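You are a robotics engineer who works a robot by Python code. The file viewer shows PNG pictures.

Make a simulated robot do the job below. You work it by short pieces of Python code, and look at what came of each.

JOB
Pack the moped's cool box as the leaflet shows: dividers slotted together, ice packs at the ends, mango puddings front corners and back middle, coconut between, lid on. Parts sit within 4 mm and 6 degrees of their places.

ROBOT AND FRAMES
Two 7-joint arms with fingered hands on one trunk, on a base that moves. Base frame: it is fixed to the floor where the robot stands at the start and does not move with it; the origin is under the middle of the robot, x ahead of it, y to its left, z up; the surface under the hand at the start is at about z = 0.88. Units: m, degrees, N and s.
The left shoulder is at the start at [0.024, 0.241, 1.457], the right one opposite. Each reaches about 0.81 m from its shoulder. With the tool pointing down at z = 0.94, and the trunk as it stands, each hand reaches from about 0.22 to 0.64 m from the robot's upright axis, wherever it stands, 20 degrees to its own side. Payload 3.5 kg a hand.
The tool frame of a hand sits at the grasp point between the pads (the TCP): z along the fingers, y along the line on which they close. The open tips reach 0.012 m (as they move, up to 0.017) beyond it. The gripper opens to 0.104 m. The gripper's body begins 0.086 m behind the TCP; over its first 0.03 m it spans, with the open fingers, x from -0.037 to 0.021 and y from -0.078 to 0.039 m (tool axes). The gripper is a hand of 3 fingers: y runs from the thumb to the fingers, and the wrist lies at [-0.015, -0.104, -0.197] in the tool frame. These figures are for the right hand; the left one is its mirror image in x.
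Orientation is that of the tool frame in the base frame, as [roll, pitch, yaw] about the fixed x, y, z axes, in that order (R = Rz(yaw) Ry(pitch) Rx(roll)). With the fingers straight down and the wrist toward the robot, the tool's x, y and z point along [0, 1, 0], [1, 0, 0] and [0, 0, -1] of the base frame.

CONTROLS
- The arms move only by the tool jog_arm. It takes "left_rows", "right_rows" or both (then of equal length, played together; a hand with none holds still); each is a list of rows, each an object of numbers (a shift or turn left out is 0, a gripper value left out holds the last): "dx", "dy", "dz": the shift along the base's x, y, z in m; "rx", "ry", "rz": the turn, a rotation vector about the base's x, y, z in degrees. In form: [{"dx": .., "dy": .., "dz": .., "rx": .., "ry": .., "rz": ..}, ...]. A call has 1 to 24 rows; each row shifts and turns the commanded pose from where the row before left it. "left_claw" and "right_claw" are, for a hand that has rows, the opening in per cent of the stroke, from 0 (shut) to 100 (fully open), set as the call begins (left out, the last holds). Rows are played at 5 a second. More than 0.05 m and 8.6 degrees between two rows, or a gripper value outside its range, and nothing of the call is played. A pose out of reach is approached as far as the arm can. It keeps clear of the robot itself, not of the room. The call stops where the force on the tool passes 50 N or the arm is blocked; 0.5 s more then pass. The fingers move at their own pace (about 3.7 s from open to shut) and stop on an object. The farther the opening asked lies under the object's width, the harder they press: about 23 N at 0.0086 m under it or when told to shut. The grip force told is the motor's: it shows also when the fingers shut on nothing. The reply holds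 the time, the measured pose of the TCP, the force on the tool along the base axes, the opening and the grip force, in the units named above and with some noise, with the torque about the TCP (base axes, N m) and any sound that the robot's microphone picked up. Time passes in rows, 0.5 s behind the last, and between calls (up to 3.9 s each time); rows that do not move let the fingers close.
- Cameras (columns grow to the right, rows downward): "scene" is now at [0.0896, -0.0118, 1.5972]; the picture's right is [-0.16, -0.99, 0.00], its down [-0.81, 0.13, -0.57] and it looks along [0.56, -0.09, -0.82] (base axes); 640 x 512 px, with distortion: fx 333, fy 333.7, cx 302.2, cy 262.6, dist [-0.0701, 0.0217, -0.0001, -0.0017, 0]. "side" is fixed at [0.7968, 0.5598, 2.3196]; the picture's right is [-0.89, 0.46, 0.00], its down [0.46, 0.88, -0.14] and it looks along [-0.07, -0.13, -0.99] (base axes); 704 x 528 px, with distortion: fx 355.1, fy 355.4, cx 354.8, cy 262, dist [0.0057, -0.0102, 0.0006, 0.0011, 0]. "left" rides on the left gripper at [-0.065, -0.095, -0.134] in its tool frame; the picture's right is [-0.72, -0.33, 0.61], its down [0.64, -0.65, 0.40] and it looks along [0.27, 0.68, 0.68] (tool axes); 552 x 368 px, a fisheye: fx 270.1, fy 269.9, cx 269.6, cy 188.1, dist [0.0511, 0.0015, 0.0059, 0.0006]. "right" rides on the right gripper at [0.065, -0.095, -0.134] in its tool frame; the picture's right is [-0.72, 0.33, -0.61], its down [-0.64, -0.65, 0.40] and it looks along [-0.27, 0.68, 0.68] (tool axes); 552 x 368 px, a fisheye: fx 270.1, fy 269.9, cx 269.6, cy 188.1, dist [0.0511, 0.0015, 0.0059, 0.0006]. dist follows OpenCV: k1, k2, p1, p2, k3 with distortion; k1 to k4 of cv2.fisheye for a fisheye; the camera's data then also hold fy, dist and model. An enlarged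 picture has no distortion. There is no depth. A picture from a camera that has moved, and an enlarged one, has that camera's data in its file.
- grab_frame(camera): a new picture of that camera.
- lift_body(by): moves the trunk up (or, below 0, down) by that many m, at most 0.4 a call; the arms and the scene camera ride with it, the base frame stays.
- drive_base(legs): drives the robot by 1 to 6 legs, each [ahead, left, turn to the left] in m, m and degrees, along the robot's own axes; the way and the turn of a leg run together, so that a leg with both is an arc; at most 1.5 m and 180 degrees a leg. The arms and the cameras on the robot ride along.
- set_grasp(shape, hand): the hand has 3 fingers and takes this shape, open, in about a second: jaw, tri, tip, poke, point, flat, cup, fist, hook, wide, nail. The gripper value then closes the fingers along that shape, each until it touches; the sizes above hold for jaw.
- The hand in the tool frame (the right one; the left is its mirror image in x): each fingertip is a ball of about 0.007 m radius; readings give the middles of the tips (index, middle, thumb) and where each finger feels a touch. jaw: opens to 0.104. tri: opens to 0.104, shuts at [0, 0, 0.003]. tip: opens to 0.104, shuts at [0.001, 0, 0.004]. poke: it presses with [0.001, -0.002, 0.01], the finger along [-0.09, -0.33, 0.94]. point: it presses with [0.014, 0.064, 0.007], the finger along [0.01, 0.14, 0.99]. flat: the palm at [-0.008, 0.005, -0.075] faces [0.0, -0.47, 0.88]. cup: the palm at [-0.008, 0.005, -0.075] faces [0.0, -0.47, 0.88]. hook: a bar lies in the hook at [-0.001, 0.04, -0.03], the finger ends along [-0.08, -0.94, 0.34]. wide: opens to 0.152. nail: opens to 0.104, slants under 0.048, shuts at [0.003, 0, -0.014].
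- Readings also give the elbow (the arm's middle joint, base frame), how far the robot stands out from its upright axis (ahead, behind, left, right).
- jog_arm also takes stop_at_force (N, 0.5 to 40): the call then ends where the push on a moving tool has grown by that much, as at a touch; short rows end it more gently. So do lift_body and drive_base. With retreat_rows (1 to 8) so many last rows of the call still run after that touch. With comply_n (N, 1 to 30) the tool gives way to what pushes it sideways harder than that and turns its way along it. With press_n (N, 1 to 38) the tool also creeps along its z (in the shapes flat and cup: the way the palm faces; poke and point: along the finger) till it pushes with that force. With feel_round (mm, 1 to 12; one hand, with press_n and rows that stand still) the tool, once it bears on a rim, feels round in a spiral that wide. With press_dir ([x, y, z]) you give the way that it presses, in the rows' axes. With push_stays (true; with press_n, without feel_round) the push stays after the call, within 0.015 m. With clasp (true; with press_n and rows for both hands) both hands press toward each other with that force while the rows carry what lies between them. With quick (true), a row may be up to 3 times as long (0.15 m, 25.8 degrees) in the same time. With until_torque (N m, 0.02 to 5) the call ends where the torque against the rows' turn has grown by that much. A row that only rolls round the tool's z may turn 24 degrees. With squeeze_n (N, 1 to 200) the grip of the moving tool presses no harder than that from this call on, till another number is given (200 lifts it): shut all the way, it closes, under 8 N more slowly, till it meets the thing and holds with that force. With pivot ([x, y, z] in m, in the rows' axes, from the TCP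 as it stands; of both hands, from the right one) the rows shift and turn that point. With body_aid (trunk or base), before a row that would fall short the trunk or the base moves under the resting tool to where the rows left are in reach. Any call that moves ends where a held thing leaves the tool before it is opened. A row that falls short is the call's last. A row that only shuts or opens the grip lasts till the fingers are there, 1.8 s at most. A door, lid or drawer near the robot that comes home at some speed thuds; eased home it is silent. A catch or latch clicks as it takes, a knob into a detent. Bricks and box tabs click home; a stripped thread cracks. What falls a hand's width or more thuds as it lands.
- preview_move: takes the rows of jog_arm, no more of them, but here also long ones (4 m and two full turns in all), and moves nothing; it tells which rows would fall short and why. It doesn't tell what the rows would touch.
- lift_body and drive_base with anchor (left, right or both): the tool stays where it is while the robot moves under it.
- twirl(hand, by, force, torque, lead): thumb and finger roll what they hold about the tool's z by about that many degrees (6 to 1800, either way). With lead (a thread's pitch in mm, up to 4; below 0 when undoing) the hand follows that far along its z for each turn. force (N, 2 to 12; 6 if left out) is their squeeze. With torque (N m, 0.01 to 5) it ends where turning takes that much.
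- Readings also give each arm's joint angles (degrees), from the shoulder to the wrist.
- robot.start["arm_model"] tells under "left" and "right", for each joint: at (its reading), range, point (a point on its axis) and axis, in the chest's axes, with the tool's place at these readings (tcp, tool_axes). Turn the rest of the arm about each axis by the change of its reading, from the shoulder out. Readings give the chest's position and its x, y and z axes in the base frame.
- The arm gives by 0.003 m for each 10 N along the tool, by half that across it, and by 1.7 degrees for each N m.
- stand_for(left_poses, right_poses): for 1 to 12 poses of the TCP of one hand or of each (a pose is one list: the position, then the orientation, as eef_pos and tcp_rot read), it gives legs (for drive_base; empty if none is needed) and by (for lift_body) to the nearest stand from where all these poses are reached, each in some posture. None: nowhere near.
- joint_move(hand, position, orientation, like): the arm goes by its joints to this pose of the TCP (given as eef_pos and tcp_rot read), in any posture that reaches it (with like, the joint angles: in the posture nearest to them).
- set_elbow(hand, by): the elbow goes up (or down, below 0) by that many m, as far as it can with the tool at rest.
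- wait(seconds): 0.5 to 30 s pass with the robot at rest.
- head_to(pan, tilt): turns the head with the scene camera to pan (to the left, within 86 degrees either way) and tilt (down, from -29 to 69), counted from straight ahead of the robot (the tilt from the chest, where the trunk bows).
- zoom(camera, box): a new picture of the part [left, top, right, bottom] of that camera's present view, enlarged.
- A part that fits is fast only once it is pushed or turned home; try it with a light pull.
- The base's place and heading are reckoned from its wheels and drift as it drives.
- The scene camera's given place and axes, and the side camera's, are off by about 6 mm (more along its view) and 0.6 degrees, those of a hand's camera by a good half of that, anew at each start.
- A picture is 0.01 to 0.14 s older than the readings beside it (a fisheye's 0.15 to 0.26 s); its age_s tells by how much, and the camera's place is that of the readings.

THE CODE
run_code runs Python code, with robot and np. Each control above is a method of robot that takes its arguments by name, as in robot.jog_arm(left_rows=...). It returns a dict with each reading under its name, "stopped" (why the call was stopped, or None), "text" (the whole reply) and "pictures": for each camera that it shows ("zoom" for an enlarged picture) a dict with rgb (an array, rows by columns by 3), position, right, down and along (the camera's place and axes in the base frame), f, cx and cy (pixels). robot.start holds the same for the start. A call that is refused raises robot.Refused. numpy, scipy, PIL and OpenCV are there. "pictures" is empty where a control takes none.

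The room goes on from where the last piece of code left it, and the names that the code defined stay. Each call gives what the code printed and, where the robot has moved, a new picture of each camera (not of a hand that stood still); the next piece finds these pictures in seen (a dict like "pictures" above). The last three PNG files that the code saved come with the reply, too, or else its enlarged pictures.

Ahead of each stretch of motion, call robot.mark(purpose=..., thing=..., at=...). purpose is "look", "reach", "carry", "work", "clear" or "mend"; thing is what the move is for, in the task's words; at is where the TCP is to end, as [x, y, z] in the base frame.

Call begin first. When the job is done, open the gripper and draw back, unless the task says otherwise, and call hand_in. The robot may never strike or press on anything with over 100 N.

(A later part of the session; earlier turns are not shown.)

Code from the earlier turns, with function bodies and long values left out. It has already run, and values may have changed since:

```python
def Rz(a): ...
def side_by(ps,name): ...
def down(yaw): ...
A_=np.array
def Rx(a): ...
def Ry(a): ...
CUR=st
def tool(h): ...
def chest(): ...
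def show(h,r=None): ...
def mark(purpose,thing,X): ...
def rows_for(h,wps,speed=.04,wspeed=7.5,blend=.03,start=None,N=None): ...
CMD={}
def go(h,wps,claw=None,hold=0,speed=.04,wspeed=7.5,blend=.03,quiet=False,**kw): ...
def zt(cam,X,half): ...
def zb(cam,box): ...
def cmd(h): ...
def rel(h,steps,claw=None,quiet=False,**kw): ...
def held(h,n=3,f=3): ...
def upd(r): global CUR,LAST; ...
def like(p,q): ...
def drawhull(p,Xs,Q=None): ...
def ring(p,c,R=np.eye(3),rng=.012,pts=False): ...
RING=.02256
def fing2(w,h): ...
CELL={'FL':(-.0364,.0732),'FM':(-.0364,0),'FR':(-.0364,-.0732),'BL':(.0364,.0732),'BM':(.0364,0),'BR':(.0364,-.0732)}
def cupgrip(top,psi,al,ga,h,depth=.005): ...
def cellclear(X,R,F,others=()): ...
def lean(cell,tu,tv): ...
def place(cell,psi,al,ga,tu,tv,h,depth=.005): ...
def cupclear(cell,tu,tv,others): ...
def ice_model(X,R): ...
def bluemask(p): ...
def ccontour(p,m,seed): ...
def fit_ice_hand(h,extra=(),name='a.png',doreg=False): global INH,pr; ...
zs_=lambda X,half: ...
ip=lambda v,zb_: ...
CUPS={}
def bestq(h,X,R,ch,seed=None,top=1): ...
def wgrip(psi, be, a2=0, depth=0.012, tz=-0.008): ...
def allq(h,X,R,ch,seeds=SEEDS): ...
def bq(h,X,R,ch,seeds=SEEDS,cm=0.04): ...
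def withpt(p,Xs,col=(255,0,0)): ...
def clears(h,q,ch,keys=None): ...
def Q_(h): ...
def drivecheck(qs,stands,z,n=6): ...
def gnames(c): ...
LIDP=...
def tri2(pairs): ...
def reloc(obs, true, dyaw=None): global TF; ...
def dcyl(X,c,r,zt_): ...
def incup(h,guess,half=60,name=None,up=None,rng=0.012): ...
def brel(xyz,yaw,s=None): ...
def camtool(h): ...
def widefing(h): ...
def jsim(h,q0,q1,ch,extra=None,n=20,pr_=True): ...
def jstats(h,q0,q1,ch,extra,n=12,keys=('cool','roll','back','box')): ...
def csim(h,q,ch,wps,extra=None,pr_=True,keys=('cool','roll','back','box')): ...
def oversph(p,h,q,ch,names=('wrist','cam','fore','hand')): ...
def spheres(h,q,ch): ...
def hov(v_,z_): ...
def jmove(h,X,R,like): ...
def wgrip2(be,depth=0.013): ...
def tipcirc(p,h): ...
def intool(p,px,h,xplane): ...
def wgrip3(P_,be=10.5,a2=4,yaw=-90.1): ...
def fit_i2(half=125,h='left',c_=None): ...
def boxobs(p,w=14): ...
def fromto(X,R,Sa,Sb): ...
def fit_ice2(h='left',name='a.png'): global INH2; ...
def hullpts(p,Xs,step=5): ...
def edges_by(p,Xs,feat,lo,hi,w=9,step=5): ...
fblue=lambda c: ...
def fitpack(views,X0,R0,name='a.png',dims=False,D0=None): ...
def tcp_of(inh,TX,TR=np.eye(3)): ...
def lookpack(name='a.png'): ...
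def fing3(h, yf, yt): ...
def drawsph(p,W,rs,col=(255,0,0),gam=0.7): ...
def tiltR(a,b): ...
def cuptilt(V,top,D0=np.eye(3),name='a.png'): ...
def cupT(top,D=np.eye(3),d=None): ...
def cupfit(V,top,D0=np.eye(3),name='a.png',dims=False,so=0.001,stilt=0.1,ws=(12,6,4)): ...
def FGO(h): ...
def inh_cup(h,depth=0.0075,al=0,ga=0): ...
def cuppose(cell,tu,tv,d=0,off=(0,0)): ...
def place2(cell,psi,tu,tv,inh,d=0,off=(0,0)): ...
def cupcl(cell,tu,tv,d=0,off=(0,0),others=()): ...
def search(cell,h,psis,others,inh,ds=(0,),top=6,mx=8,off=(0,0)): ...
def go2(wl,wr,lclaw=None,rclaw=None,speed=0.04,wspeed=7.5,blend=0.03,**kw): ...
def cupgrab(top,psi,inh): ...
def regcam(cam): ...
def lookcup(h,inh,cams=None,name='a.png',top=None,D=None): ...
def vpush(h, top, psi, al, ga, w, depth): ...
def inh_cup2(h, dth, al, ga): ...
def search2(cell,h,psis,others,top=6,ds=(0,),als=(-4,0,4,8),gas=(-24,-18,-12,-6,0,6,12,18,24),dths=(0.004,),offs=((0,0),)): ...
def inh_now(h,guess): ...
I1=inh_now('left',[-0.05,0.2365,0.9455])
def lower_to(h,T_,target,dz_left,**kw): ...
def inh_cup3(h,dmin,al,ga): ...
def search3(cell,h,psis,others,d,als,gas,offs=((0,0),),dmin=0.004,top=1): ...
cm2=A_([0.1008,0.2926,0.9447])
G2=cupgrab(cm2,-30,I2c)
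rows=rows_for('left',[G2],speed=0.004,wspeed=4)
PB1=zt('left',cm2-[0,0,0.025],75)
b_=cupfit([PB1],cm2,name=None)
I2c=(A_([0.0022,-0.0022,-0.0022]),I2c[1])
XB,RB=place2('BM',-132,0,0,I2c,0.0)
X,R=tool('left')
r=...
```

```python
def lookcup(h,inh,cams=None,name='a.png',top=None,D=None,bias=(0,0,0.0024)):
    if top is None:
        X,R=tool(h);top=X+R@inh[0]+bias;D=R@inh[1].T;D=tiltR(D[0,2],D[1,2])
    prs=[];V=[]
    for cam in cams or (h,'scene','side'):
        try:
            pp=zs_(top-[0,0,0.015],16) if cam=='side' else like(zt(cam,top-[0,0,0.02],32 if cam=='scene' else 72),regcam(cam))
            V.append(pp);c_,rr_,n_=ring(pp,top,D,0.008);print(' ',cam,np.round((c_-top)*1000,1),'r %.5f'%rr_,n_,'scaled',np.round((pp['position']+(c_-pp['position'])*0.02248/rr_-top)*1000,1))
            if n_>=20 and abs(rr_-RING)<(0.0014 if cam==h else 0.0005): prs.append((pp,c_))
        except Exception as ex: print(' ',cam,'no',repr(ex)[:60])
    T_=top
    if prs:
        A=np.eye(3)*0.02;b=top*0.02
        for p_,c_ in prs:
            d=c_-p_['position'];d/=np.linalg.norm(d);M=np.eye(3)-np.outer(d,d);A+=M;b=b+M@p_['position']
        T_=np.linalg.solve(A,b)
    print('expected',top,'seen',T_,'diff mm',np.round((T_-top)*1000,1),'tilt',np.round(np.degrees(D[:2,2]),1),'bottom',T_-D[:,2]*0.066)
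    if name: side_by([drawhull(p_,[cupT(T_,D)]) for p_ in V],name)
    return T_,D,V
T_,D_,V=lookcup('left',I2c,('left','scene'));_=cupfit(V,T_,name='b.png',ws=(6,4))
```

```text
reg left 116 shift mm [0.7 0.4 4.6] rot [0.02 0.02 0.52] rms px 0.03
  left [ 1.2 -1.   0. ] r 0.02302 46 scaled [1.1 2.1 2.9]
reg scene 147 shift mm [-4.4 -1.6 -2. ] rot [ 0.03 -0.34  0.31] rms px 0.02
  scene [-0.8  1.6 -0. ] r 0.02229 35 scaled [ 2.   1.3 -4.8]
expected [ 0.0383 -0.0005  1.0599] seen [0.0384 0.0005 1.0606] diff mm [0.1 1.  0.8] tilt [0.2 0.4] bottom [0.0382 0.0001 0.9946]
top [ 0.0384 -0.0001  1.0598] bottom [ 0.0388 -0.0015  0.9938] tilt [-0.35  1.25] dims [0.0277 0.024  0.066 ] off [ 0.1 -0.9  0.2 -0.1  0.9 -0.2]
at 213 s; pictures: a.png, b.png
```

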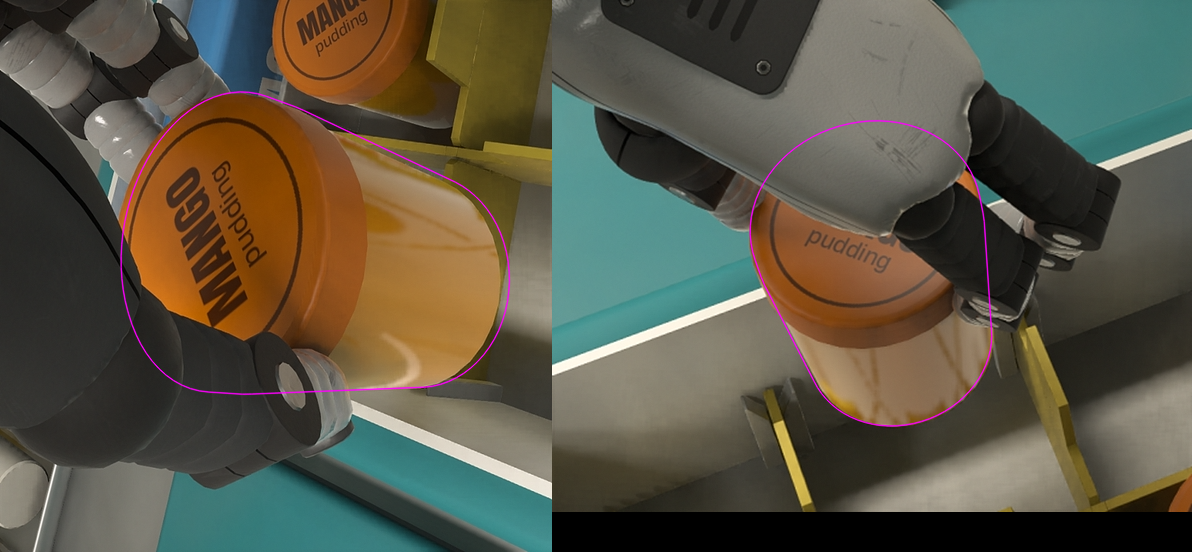

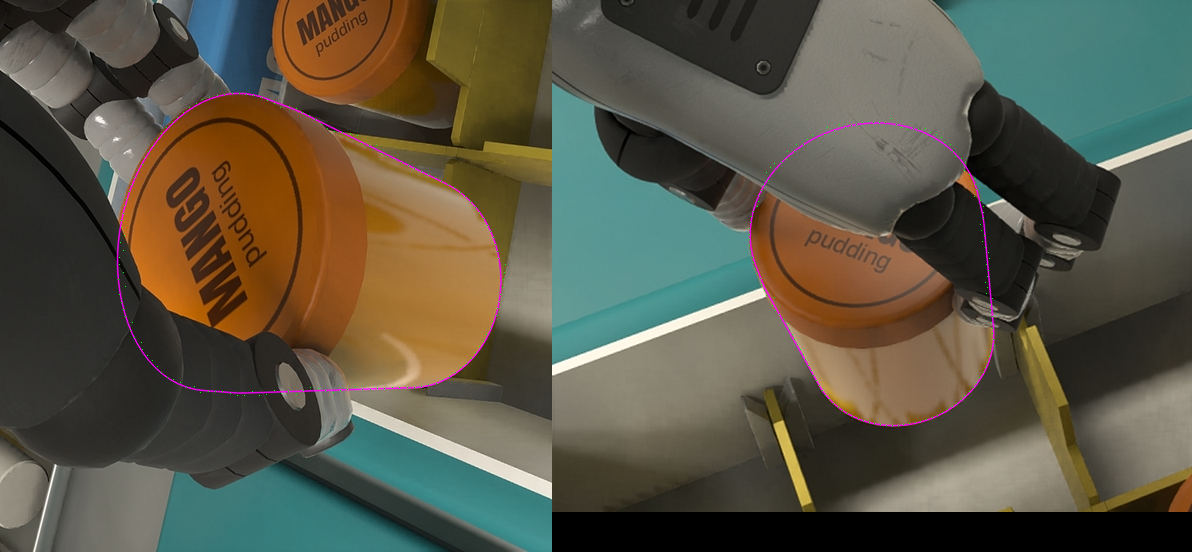

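```python
TG=A_([0.0356,0.0005,0.9615])
r=lower_to('left',T_,TG,0.034)
T_,D_,V=lookcup('left',I2c,('left','scene'),name=None)
if np.linalg.norm((T_-TG)[:2])<0.003:
    r=lower_to('left',T_,TG,0.0045,step=0.005,still=2,stop_at_force=2.5)
    T_,D_,V=lookcup('left',I2c,('left','scene'))
```

```text
left tcp [ 0.0323 -0.0018  0.9895] rot [  10.3    0.1 -131.7] F [ 0.7 -0.  -1.6] T [-0.02  0.02  0.02] w 0.0482 8.1 q [ 49.  23. -78.  72.  92. -55. -87.] (0.053, 'hand', 'box') t 214.5
   stopped: None {'left_touch': [[-0.0046, 0.0235, 0.0042], [0.0101, 0.0225, 0.0033], [0.0014, -0.031, 0.0031]], "left joints allow a turn about the tool's z of": [130.0, -130.0]}
reg left 54 shift mm [0.4 0.9 4.3] rot [-0.    0.    0.19] rms px 0.01
  left [ 1.4 -0.1 -0. ] r 0.02305 46 scaled [1.3 3.2 3. ]
reg scene 146 shift mm [-4.2 -1.  -2. ] rot [-0.02 -0.32  0.3 ] rms px 0.03
  scene [ 0.2  1.3 -0. ] r 0.02262 33 scaled [-1.9  1.5  3.9]
expected [ 0.0351 -0.0014  0.9945] seen [ 0.0359 -0.0004  0.9948] diff mm [0.8 1.  0.4] tilt [0.1 0.4] bottom [ 0.0357 -0.0009  0.9288]
left tcp [ 0.0318 -0.0015  0.9611] rot [  10.3    0.1 -131.7] F [-0.1  1.4 -1. ] T [ 0.   -0.03  0.  ] w 0.048 7.9 q [ 47.  20. -78.  65.  93. -54. -92.] (0.024, 'hand', 'box') t 216.3
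   stopped: None {'left_mean force': [-0.57, -0.11, -0.96], 'left_touch': [[-0.0047, 0.0237, 0.0037], [0.0104, 0.0235, 0.0038], [0.001, -0.0305, 0.0027]], 'right_mean force': [0.39, 0.06, -0.03], "left joints allow a turn about the tool's z of": [120.0, -120.0]}
reg left 48 shift mm [1.5 0.7 2.3] rot [ 0.01 -0.01  0.1 ] rms px 0.02
  left [ 1.1  4.3 -0. ] r 0.02197 44 scaled [ 1.2  1.3 -2.8]
reg scene 149 shift mm [-4.3 -1.6 -2. ] rot [ 0.02 -0.33  0.3 ] rms px 0.02
  scene [ 0.7  2.3 -0. ] r 0.02283 34 scaled [-4.3  2.7  9.9]
expected [ 0.0346 -0.001   0.9661] seen [0.0359 0.0012 0.9644] diff mm [ 1.3  2.2 -1.7] tilt [0.1 0.4] bottom [0.0357 0.0007 0.8984]
at 216 s; pictures: scene, left, side, a.png
```

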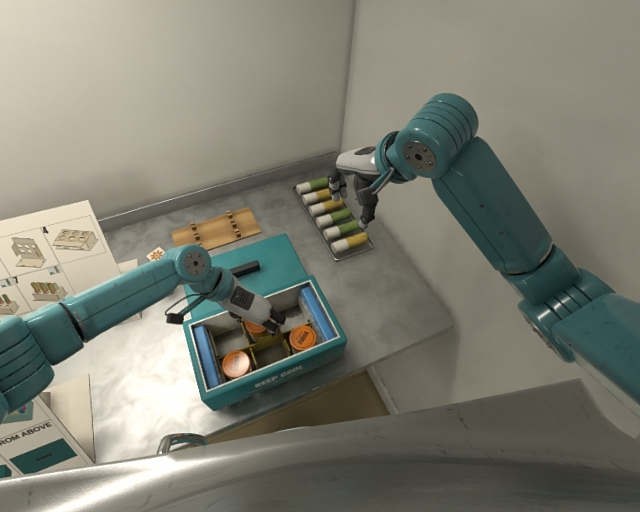

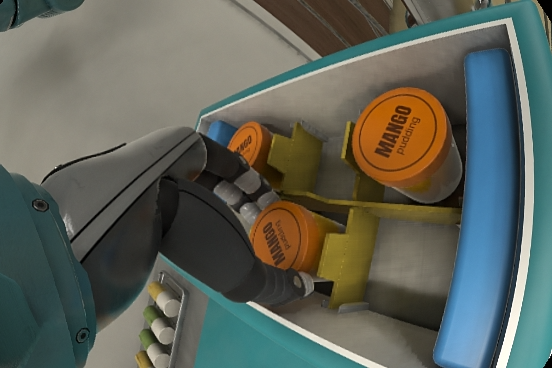

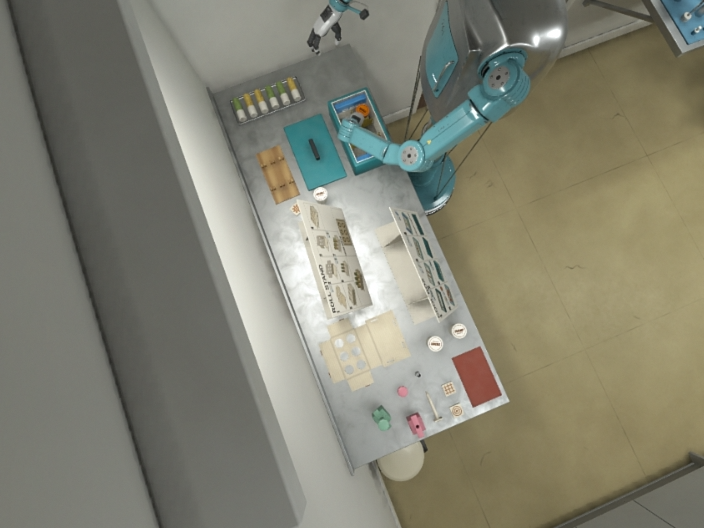

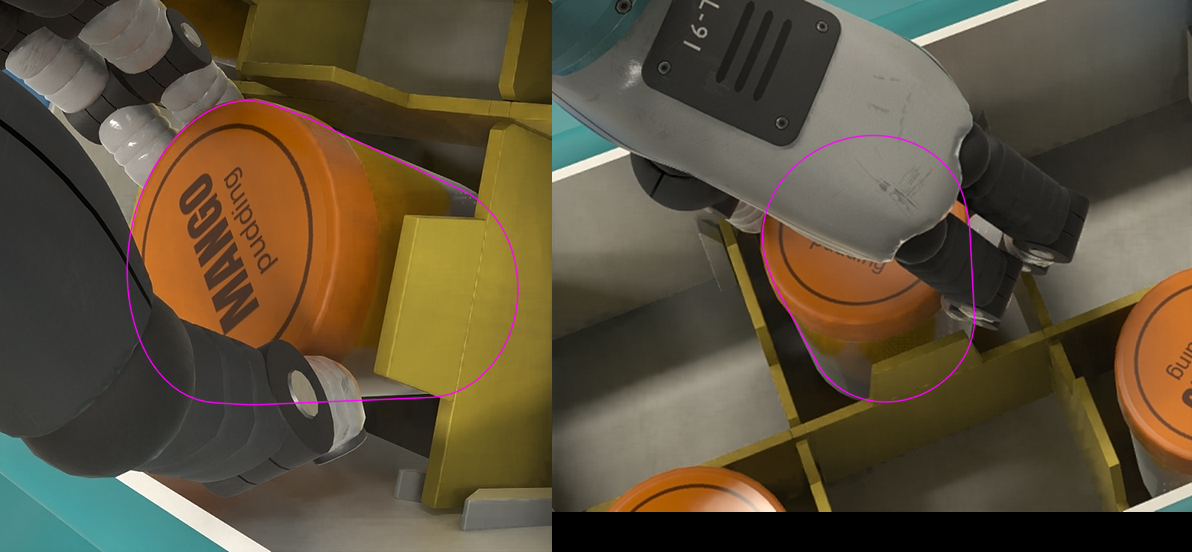

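```python
mark('clear','mango pudding',tool('left')[0]+[0,0,0.05])
r=rel('left',[[0,0,-0.0005],[-0.0004,-0.0004,0],[-0.0004,-0.0004,0],[0,0,0]],claw=37);print(CUR['left_fingertips'])
r=rel('left',[[0,0,0.004],[0,0,0.006],[0,0,0.010],[0,0,0.014],[0,0,0.016]])
T_,D_,V=lookcup('left',I1,('left','scene'),top=np.r_[CELL['BM'],0.9615],D=np.eye(3))
search3('BL','left',range(-150,-120,2),('FR','FL','BM'),0.001,(4,6,8),(-6,-10,-14),((-0.0016,0),(-0.0014,-0.0008),(-0.0014,0.0008)),0.0045,2)
```

```text
left tcp [ 0.0309 -0.0012  0.9606] rot [  10.3    0.2 -131.7] F [ 0.5 -0.1  0.5] T [ 0.02 -0.01  0.01] w 0.0575 0.1 q [ 47.  20. -78.  65.  93. -54. -92.] (0.024, 'hand', 'box') t 217.8
   stopped: None {'left_touch': [None, None, [0.0007, -0.0312, 0.004]], "left joints allow a turn about the tool's z of": [120.0, -110.0]}
[[-0.0057, 0.0335, 0.0043], [0.0105, 0.0327, 0.0053], [-0.0002, -0.0398, 0.0039]]
left tcp [ 0.0308 -0.0006  1.0101] rot [  10.3    0.3 -132.1] F [-0.3  0.5  0.4] T [-0.01 -0.04  0.  ] w 0.0575 0.0 q [ 51.  24. -79.  76.  92. -56. -84.] (0.073, 'hand', 'box') t 219.2
   stopped: None {"left joints allow a turn about the tool's z of": [130.0, -130.0]}
reg left 61 shift mm [-0.4  0.7 -2.1] rot [-0.07 -0.02  0.21] rms px 0.02
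  left [-1.3  0.3  0. ] r 0.02246 67 scaled [-1.3  0.2 -0.1]
reg scene 148 shift mm [-4.3 -0.9 -2. ] rot [-0.03 -0.34  0.29] rms px 0.01
  scene [-1.5  0.2  0. ] r 0.02247 46 scaled [-1.3  0.2 -0.4]
expected [0.0364 0.     0.9615] seen [0.0351 0.0002 0.9613] diff mm [-1.3  0.2 -0.2] tilt [0. 0.] bottom [0.0351 0.0002 0.8953]
BL d 0.001 al 4 ga -6 [(1.1, -138, (-0.0016, 0), ('wallB', 'th1o')), (0.9, -136, (-0.0014, 0.0008), ('iceL', 'th0o'))]
BL d 0.001 al 4 ga -10 [(1.6, -138, (-0.0016, 0), ('tab11', 'mid0')), (1.3, -140, (-0.0016, 0), ('wallB', 'th1o'))]
BL d 0.001 al 4 ga -14 [(1.5, -140, (-0.0014, -0.0008), ('cupFL', 'idx1o')), (1.0, -138, (-0.0014, -0.0008), ('tab11', 'mid0'))]
BL d 0.001 al 6 ga -6 [(1.7, -138, (-0.0014, 0.0008), ('wallB', 'th1o')), (1.6, -138, (-0.0016, 0), ('tab11', 'mid0'))]
BL d 0.001 al 6 ga -10 [(1.7, -140, (-0.0014, -0.0008), ('cupFL', 'idx1o')), (1.6, -138, (-0.0016, 0), ('tab11', 'mid0'))]
BL d 0.001 al 6 ga -14 [(1.1, -138, (-0.0016, 0), ('iceL', 'th1o')), (1.0, -138, (-0.0014, -0.0008), ('tab11', 'mid0'))]
BL d 0.001 al 8 ga -6 [(2.1, -138, (-0.0014, 0.0008), ('tab11', 'mid0')), (1.6, -138, (-0.0016, 0), ('tab11', 'mid0'))]
BL d 0.001 al 8 ga -10 [(1.4, -138, (-0.0016, 0), ('cupFL', 'idx1o')), (1.1, -138, (-0.0014, 0.0008), ('cupFL', 'idx1o'))]
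BL d 0.001 al 8 ga -14 [(0.8, -138, (-0.0014, -0.0008), ('cupFL', 'idx1o')), (0.7, -136, (-0.0016, 0), ('tab11', 'mid0'))]
at 219 s; pictures: scene, left, side, a.png
```

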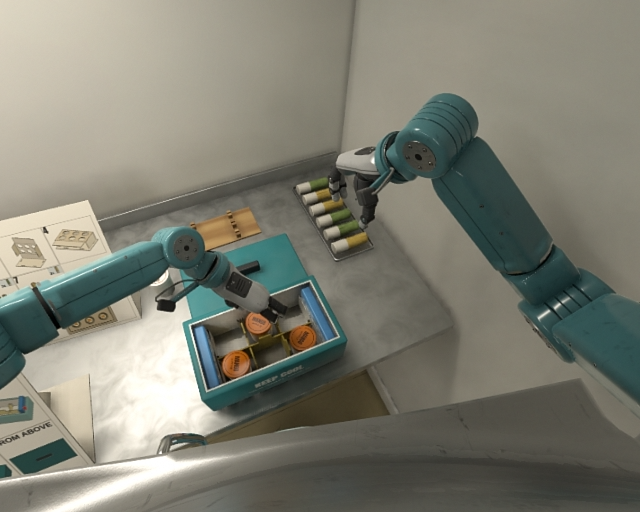

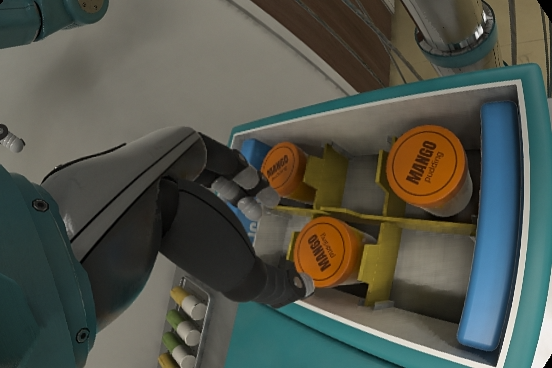

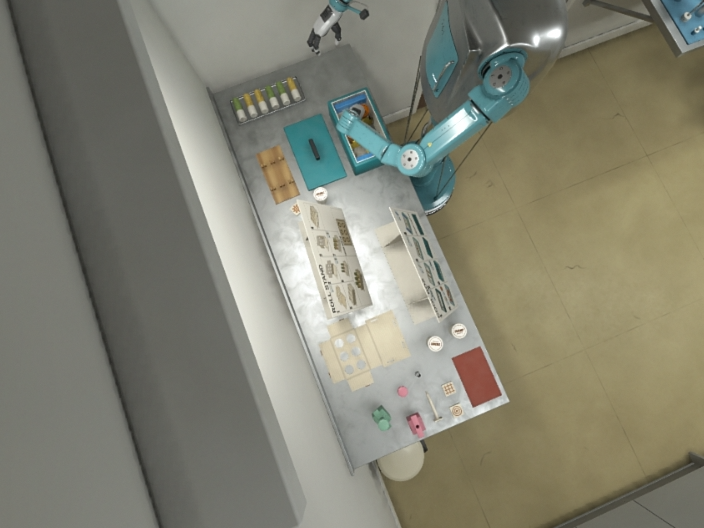

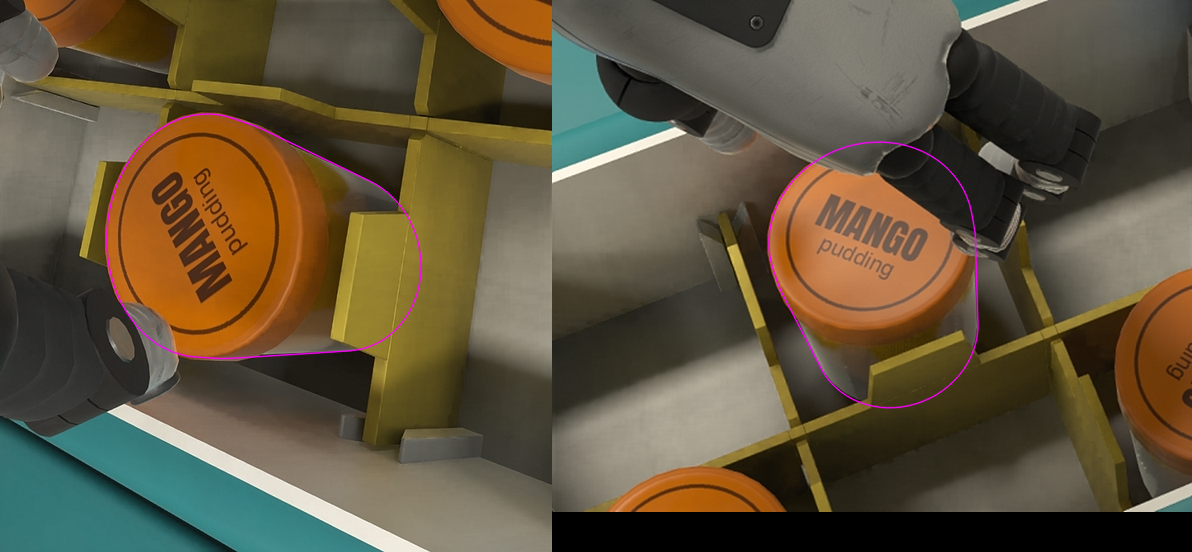

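```python
IC1=inh_cup3('left',0.0045,6,-9);XL,RL=place2('BL',-138,0,0,IC1,0.0,(-0.0016,0));CF=fing2(0.077,'left')[:2]
X,R=tool('left')
for ps_ in (-40,-30,-20,-10):
    G3=cupgrab(CUPS['c1']+[0.002,-0.001,0],ps_,IC1)
    WP=[(G3[0]+[-0.04,-0.045,0.075],Rz(-15)@G3[1]),(G3[0]+[0,0,0.033],G3[1]),G3]
    qe,w=csim('left',Q_('left'),chest(),WP,CF,False,('roll','cool'));print(ps_,np.round(qe),w,clears('left',qe,chest(),('roll','cool','box')))
    qe,w=csim('left',qe,chest(),[(G3[0]+[-0.03,-0.02,0.125],Rz(-10)@G3[1]),(XL+[0,0,0.11],RL),(XL,RL)],CF,False,('roll','cool'));print('    ',np.round(qe),w)
```

```text
-40 [ 50.  24. -71.  39.  62. -30. -12.] 0.03 {'box': (0.091, 'cam'), 'cool': (0.09, 'fore'), 'roll': (0.045, 'hand')}
     [ 48.  30. -82.  75.  91. -56. -95.] 0.035
-30 [ 48.  23. -68.  41.  46. -33.   9.] 0.038 {'box': (0.09, 'cam'), 'cool': (0.094, 'fore'), 'roll': (0.05, 'hand')}
     [ 47.  30. -81.  75.  90. -56. -95.] 0.043
-20 [ 47.  21. -65.  42.  35. -38.  24.] 0.045 {'box': (0.094, 'cam'), 'cool': (0.102, 'fore'), 'roll': (0.051, 'hand')}
     [ 46.  30. -80.  75.  89. -57. -95.] 0.051
-10 [ 47.  19. -62.  40.  27. -43.  37.] 0.052 {'box': (0.1, 'cam'), 'cool': (0.113, 'fore'), 'roll': (0.052, 'hand')}
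     [ 46.  29. -79.  75.  89. -58. -95.] 0.056
at 219 s; pictures: none, as the robot has not moved
```

```python
G3=cupgrab(CUPS['c1']+[0.002,-0.001,0],-38,IC1)
mark('reach','coconut pudding',G3[0])
r=go('left',[(G3[0]+[-0.04,-0.045,0.072],Rz(-18)@G3[1]),(G3[0]+[0,0,0.038],G3[1],0.02)],claw=50,speed=0.035,blend=0.03)
M3_=incup('left',CUPS['c1'])
cc1=(M3_[1]+M3_[2])/2;G3=cupgrab(cc1,-38,IC1)
if np.linalg.norm(M3_[2]-CUPS['c1'])<0.008:
    r=go('left',[G3],speed=0.011)
    M3_=incup('left',cc1);print(IC1[0]*1000)
    print(A_(CUR['left_fingertips'])@tool('left')[1].T+tool('left')[0]-M3_[2])
    a_=cupfit([zt('left',cc1-[0,0,0.025],75)],M3_[2],name='a.png')
```

```text
left tcp [0.2572 0.1845 0.9772] rot [  9.1   5.8 -37.8] F [0.5 0.6 0.2] T [ 0.01  0.04 -0.03] w 0.074 0.1 q [ 51.  30. -70.  52.  53. -37.   2.] (0.058, 'hand', 'roll') t 222.6
   stopped: None {"left joints allow a turn about the tool's z of": [0.0, -80.0]}
ring [0.2558 0.1876 0.945 ] r 0.02261 72 scaled [0.2555 0.1876 0.9454] in tool mm [-3.6  0.2 32.2] [-3.7 -0.1 31.8]
left tcp [0.2546 0.1867 0.9397] rot [  9.2   6.4 -38. ] F [-0.5 -0.7 -0.2] T [ 0.03  0.02 -0.02] w 0.074 0.1 q [ 49.  24. -70.  40.  58. -31.  -7.] (0.046, 'hand', 'roll') t 224.1
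   stopped: None {"left joints allow a turn about the tool's z of": [0.0, 0.0]}
ring [0.2558 0.1877 0.9452] r 0.02230 47 scaled [0.2572 0.1879 0.9437] in tool mm [ 2.4 -0.2 -5.2] [ 3.2  0.9 -3.7]
[ 3.0738 -3.6559 -4.6426]
[[ 0.0275 -0.0332 -0.0124]
 [ 0.0394 -0.02   -0.0114]
 [-0.0385  0.0278 -0.0026]]
top [0.259  0.188  0.9435] bottom [0.2565 0.1881 0.8776] tilt [ 2.11 -0.16] dims [0.0277 0.024  0.066 ] off [ 0.  0. -0.]
at 224 s; pictures: scene, left, side, a.png
```

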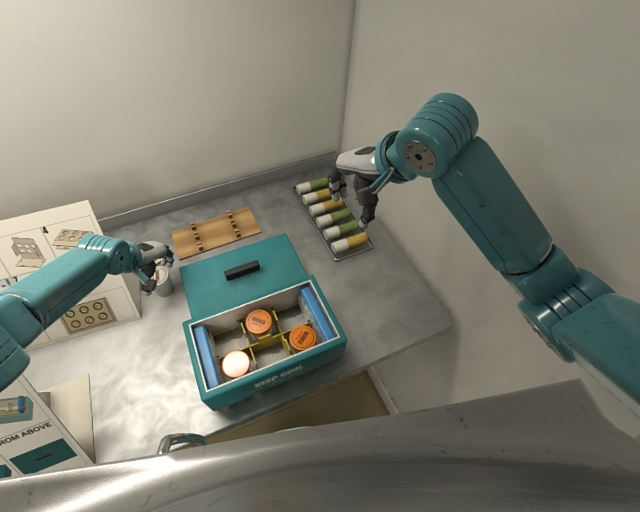

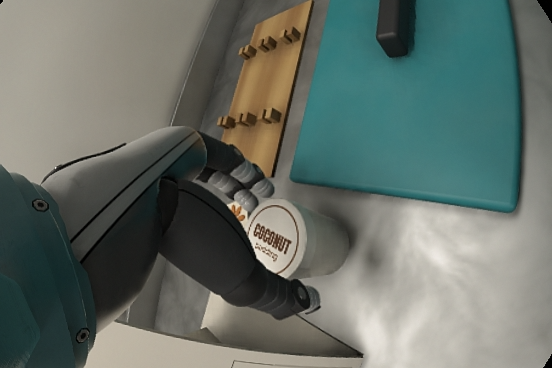

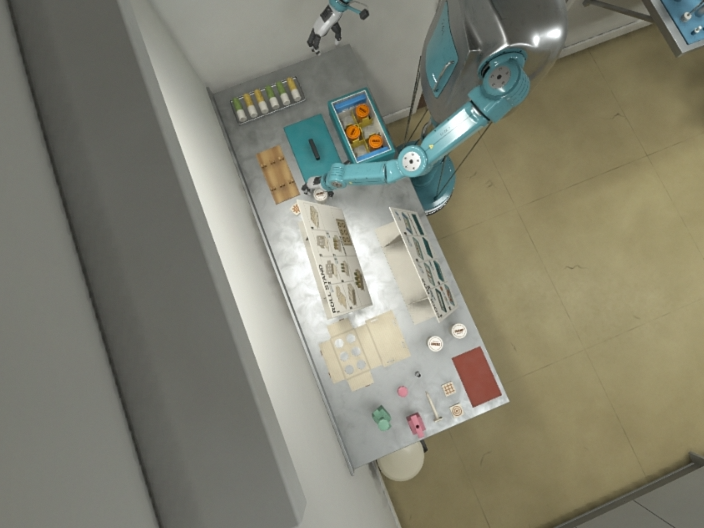

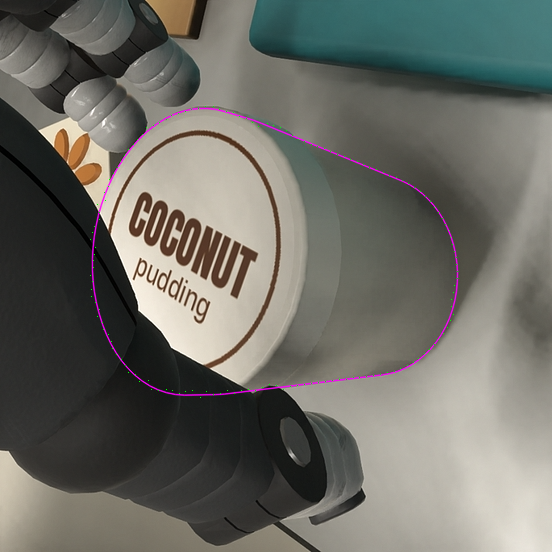

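```python
LIDP['left']=zb('left',(275,0,545,270))
r=rel('left',[[0.0005,0,-0.0008]]+[[0,0,0]]*6,claw=0,squeeze_n=8)
print(held('left'));IC1=inh_now('left',cc1+[-0.001,0.001,0])
print(A_(CUR['left_fingertips'])@tool('left')[1].T-tool('left')[1]@IC1[0])
if held('left'):
    XL,RL=place2('BL',-138,0,0,IC1,0.0,(-0.0016,0));X,R=tool('left')
    mark('carry','coconut pudding',XL)
    r=go('left',[(X+[-0.002,-0.002,0.02],R,0.012),(X+[-0.04,-0.025,0.128],Rz(-15)@R),(XL+[0,0,0.118],Rz(4)@RL),(XL+[0,0,0.095],RL,0.012)],speed=0.03,blend=0.03)
    print(held('left'))
    T_,D_,V=lookcup('left',IC1);_=cupfit(V[:2],T_,name=None,ws=(6,4))
side_by([LIDP['left']],'b.png')
```

```text
left tcp [0.2548 0.1855 0.9395] rot [  9.2   6.4 -38. ] F [ 0.6 -1.1 -0.2] T [-0.03 -0.02 -0.04] w 0.0488 8.1 q [ 49.  24. -70.  39.  58. -31.  -7.] (0.046, 'hand', 'roll') t 226.8
   stopped: None {'left_mean force': [-0.1, 0.15, 0.26], 'left_touch': [[-0.0066, 0.0262, 0.0043], [0.0085, 0.0251, 0.0043], [-0.0004, -0.0287, 0.002]], 'right_mean force': [-0.19, -0.01, -0.17], "left joints allow a turn about the tool's z of": [0.0, 0.0]}
True
ring [0.2568 0.1879 0.9452] r 0.02263 42 scaled [0.2564 0.1879 0.9456] in tool mm [ 4.1 -0.6 -5.1] [ 3.8 -0.9 -5.5]
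[[ 0.0183 -0.0248 -0.0139]
 [ 0.0296 -0.011  -0.0118]
 [-0.0288  0.0182 -0.0043]]
left tcp [0.0323 0.0749 1.0513] rot [   8.9    6.1 -138.1] F [-0.3  0.1 -1.3] T [ 0.02 -0.02 -0.02] w 0.0488 8.1 q [ 55.  37. -79.  92.  90. -64. -82.] (0.121, 'hand', 'box') t 231.2
   stopped: None {'left_touch': [[-0.0059, 0.0263, 0.0043], [0.0106, 0.0246, 0.0022], [-0.0002, -0.0294, 0.002]], "left joints allow a turn about the tool's z of": [170.0, -180.0]}
True
reg left 81 shift mm [1.4 0.9 2.9] rot [0.01 0.03 0.4 ] rms px 0.02
  left [ 0.2  1.5 -0. ] r 0.02270 42 scaled [0.2 2.7 1.3]
reg scene 148 shift mm [-3.7 -0.4 -2. ] rot [-0.07 -0.29  0.28] rms px 0.03
  scene [-0.9  3.5  0. ] r 0.02238 24 scaled [ 0.5  3.7 -2.4]
  side [ 0.4 -0.6 -0. ] r 0.02262 7 scaled [2.1 3.3 8.1]
expected [0.0344 0.0727 1.0596] seen [0.034  0.0757 1.0604] diff mm [-0.4  3.   0.8] tilt [ 0.4 -0. ] bottom [0.0335 0.0757 0.9944]
top [0.0339 0.0758 1.0606] bottom [0.0342 0.0759 0.9946] tilt [-0.2 -0.1] dims [0.0277 0.024  0.066 ] off [ 0.3 -0.6  0.3 -0.3  0.6 -0.3]
at 231 s; pictures: scene, left, side, a.png, b.png
```

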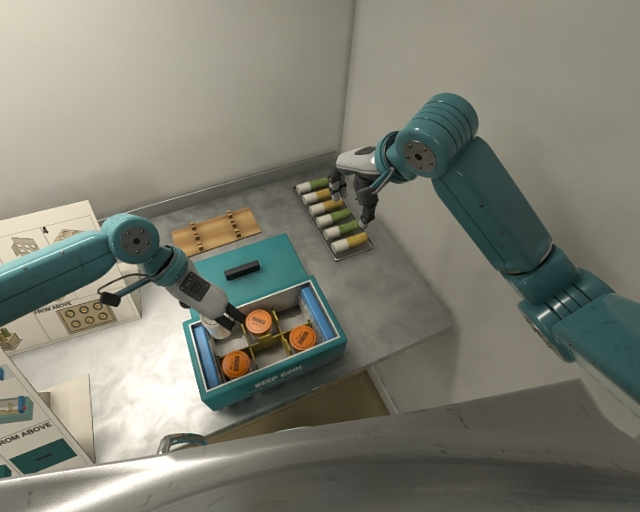

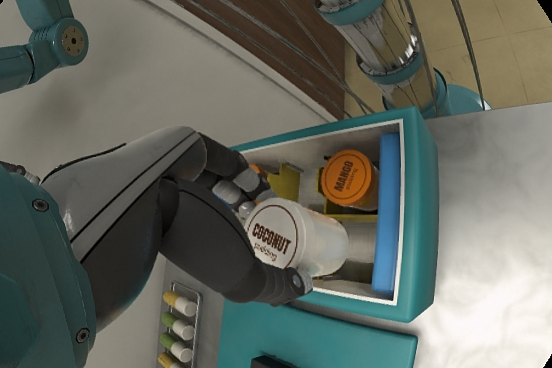

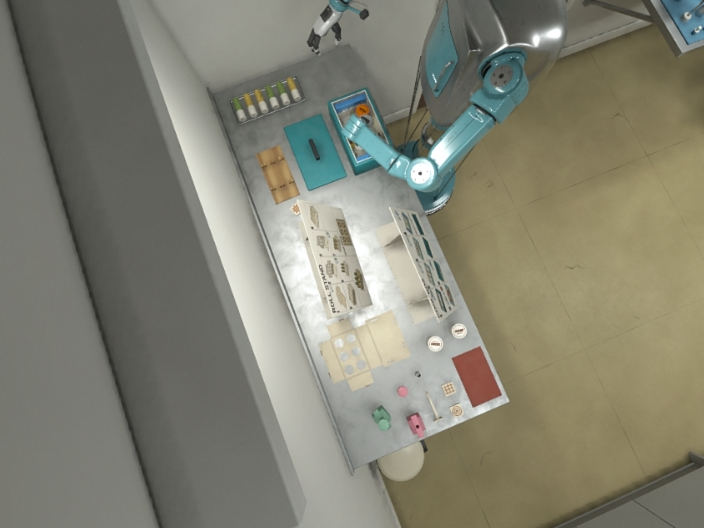

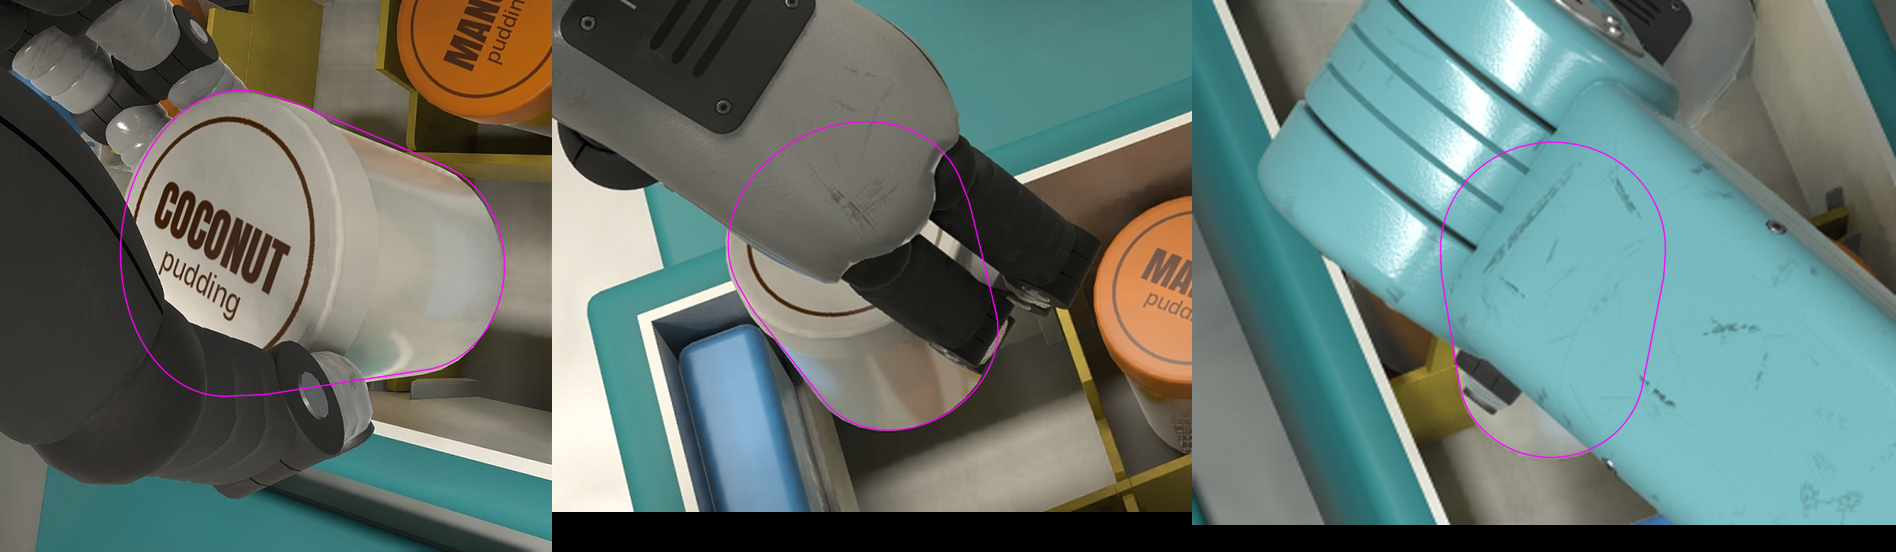

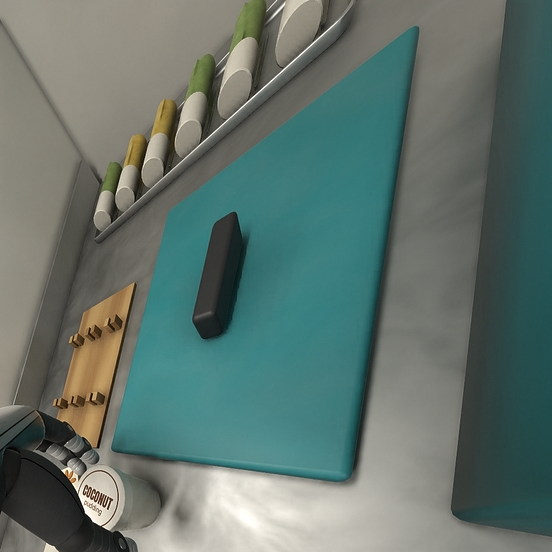

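```python
TG=A_([0.0351,0.0731,0.9615])
r=lower_to('left',T_,TG,0.034)
T_,D_,V=lookcup('left',IC1,('left','scene'),name=None,bias=(-0.0004,0.003,0.003))
if np.linalg.norm((T_-TG)[:2])<0.003:
    r=lower_to('left',T_,TG,0.0012,step=0.005,still=2,stop_at_force=2.5)
    T_,D_,V=lookcup('left',IC1,('left','scene'),bias=(-0.0004,0.003,0.003))
```

```text
left tcp [0.0347 0.0718 0.9858] rot [   8.9    6.1 -138. ] F [-0.4 -0.9 -0.7] T [ 0.    0.   -0.06] w 0.0488 7.8 q [ 50.  32. -81.  80.  90. -58. -90.] (0.056, 'hand', 'box') t 232.5
   stopped: None {'left_touch': [[-0.0056, 0.026, 0.0043], [0.0099, 0.0252, 0.0032], [0.0001, -0.029, 0.002]], "left joints allow a turn about the tool's z of": [160.0, -150.0]}
reg left 85 shift mm [1.3 1.2 4.2] rot [-0.09  0.01  0.3 ] rms px 0.02
  left [-0.6 -1.   0. ] r 0.02275 44 scaled [-0.5  0.4  1.6]
reg scene 147 shift mm [-3.8 -0.4 -1.9] rot [-0.08 -0.3   0.29] rms px 0.01
  scene [-0.8  0.9  0. ] r 0.02264 22 scaled [-3.1  0.6  4.3]
expected [0.0365 0.0726 0.9947] seen [0.0355 0.0732 0.9959] diff mm [-0.9  0.6  1.2] tilt [ 0.4 -0. ] bottom [0.0351 0.0732 0.9299]
left tcp [0.0333 0.0739 0.9546] rot [   8.9    6.1 -138. ] F [0.3 0.7 1.1] T [0.02 0.   0.  ] w 0.0478 7.8 q [ 47.  29. -81.  73.  91. -56. -95.] (0.023, 'hand', 'box') t 234.5
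   stopped: None {'left_mean force': [0.59, 0.65, -0.1], 'left_touch': [[-0.0052, 0.0253, 0.0059], [0.0084, 0.025, 0.0037], [0.0006, -0.0291, 0.0016]], 'right_mean force': [0.13, -0.52, -0.19], "left joints allow a turn about the tool's z of": [150.0, -130.0]}
reg left 102 shift mm [1.3 3.6 1.6] rot [-0.06 -0.04  0.24] rms px 0.05
  left [-0.2  1.5  0. ] r 0.02184 42 scaled [-0.3 -2.  -3.7]
reg scene 149 shift mm [-4.2 -0.9 -1.8] rot [-0.03 -0.31  0.31] rms px 0.03
  scene [-1.1 -0.9  0. ] r 0.02275 20 scaled [-4.9 -1.4  7.8]
expected [0.0351 0.0747 0.9635] seen [0.0349 0.074  0.9614] diff mm [-0.1 -0.7 -2.1] tilt [ 0.4 -0. ] bottom [0.0345 0.074  0.8954]
at 235 s; pictures: scene, left, side, a.png
```

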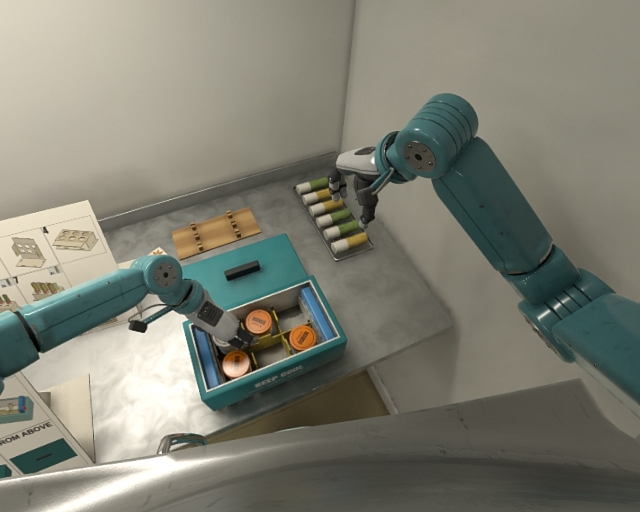

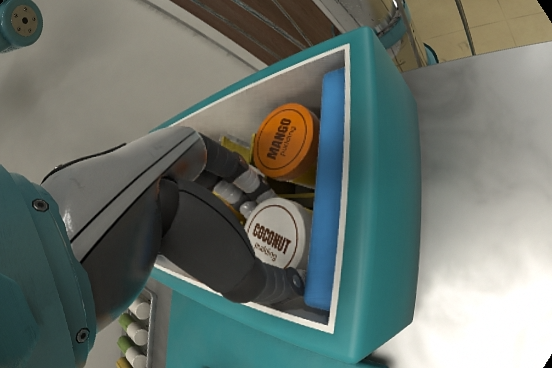

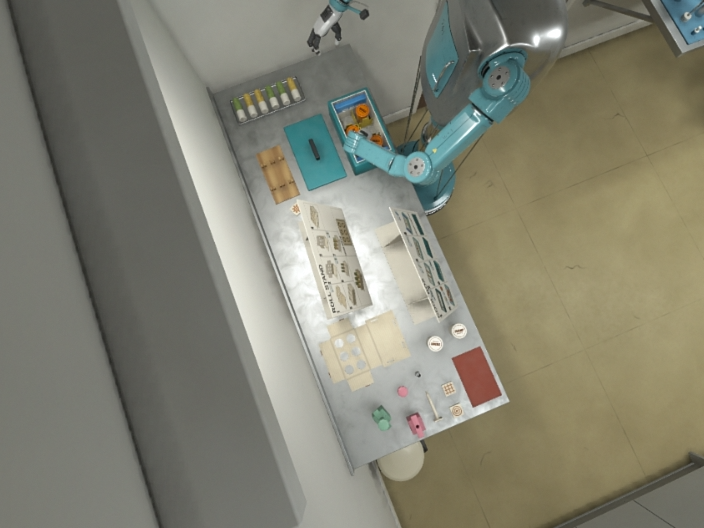

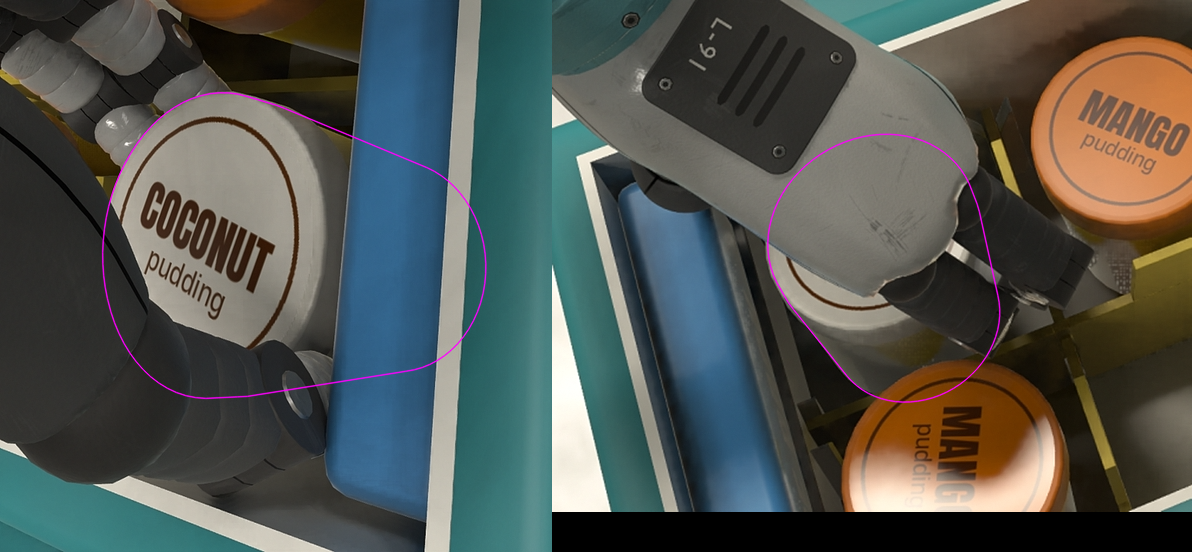

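```python
mark('clear','coconut pudding',tool('left')[0]+[0,0,0.05])
r=rel('left',[[0,0,0],[-0.0005,-0.0005,0],[-0.0006,-0.0006,0],[0,0,0]],claw=36);print(CUR['left_fingertips'])
r=rel('left',[[0,0,0.004],[0,0,0.005],[0,0,0.008],[0,0,0.014],[0,0,0.02]])
def allcups(cells,cams=('scene','side')):
    RG={c:(None if c=='side' else regcam(c)) for c in cams}
    for k in cells:
        top=np.r_[CELL[k],0.9613];o=[]
        for c in cams:
            try:
                pp=zs_(top,12) if c=='side' else like(zt(c,top,26 if c=='scene' else 60),RG[c]);c_,rr_,n_=ring(pp,top,rng=0.008)
                o.append((c,np.round((c_-top)[:2]*1000,1).tolist(),round(float(rr_),5),n_))
            except Exception: o.append((c,None))
        print(k,o)
allcups(('FR','FL','BM','BL'),('left','scene','side'));side_by([zt('scene',A_([0,0,0.98]),100),zt('left',A_([0,0.05,0.96]),130)],'a.png')
```

```text
left tcp [0.0325 0.0724 0.9538] rot [   8.9    6.1 -138. ] F [0.  1.  0.4] T [-0.01 -0.02 -0.04] w 0.056 0.1 q [ 47.  29. -81.  73.  90. -56. -95.] (0.023, 'hand', 'box') t 235.9
   stopped: None {'left_touch': [None, None, [0.0001, -0.0284, 0.0018]], "left joints allow a turn about the tool's z of": [150.0, -130.0]}
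[[-0.0067, 0.035, 0.0034], [0.0114, 0.0348, 0.0046], [0.0001, -0.0373, 0.0024]]
left tcp [0.0331 0.0724 1.0053] rot [   8.9    6.1 -138.1] F [-0.   0.5 -0.4] T [-0.02 -0.04 -0.03] w 0.0552 0.1 q [ 52.  34. -82.  84.  90. -59. -87.] (0.074, 'hand', 'box') t 237.5
   stopped: None {"left joints allow a turn about the tool's z of": [160.0, -160.0]}
reg left 79 shift mm [ 0.9  1.  -0.7] rot [-0.03  0.06  0.12] rms px 0.02
reg scene 149 shift mm [-4.3 -0.9 -1.8] rot [-0.03 -0.32  0.3 ] rms px 0.03
FR [('left', [2.0, -6.5], 0.02277, 3), ('scene', [-0.5, 0.6], 0.02245, 72), ('side', [-0.4, 0.3], 0.02251, 72)]
FL [('left', [1.0, -0.4], 0.0225, 72), ('scene', [0.9, -0.6], 0.02246, 72), ('side', [0.6, -0.7], 0.02223, 26)]
BM [('left', [-1.4, 0.5], 0.02241, 29), ('scene', [-1.4, 0.2], 0.02245, 64), ('side', [7.3, 3.0], 0.0225, 8)]
BL [('left', [-3.2, -0.1], 0.0225, 72), ('scene', [-3.5, -0.2], 0.02247, 40), ('side', [-2.9, -0.9], 0.0229, 13)]
at 237 s; pictures: scene, left, side, a.png
```

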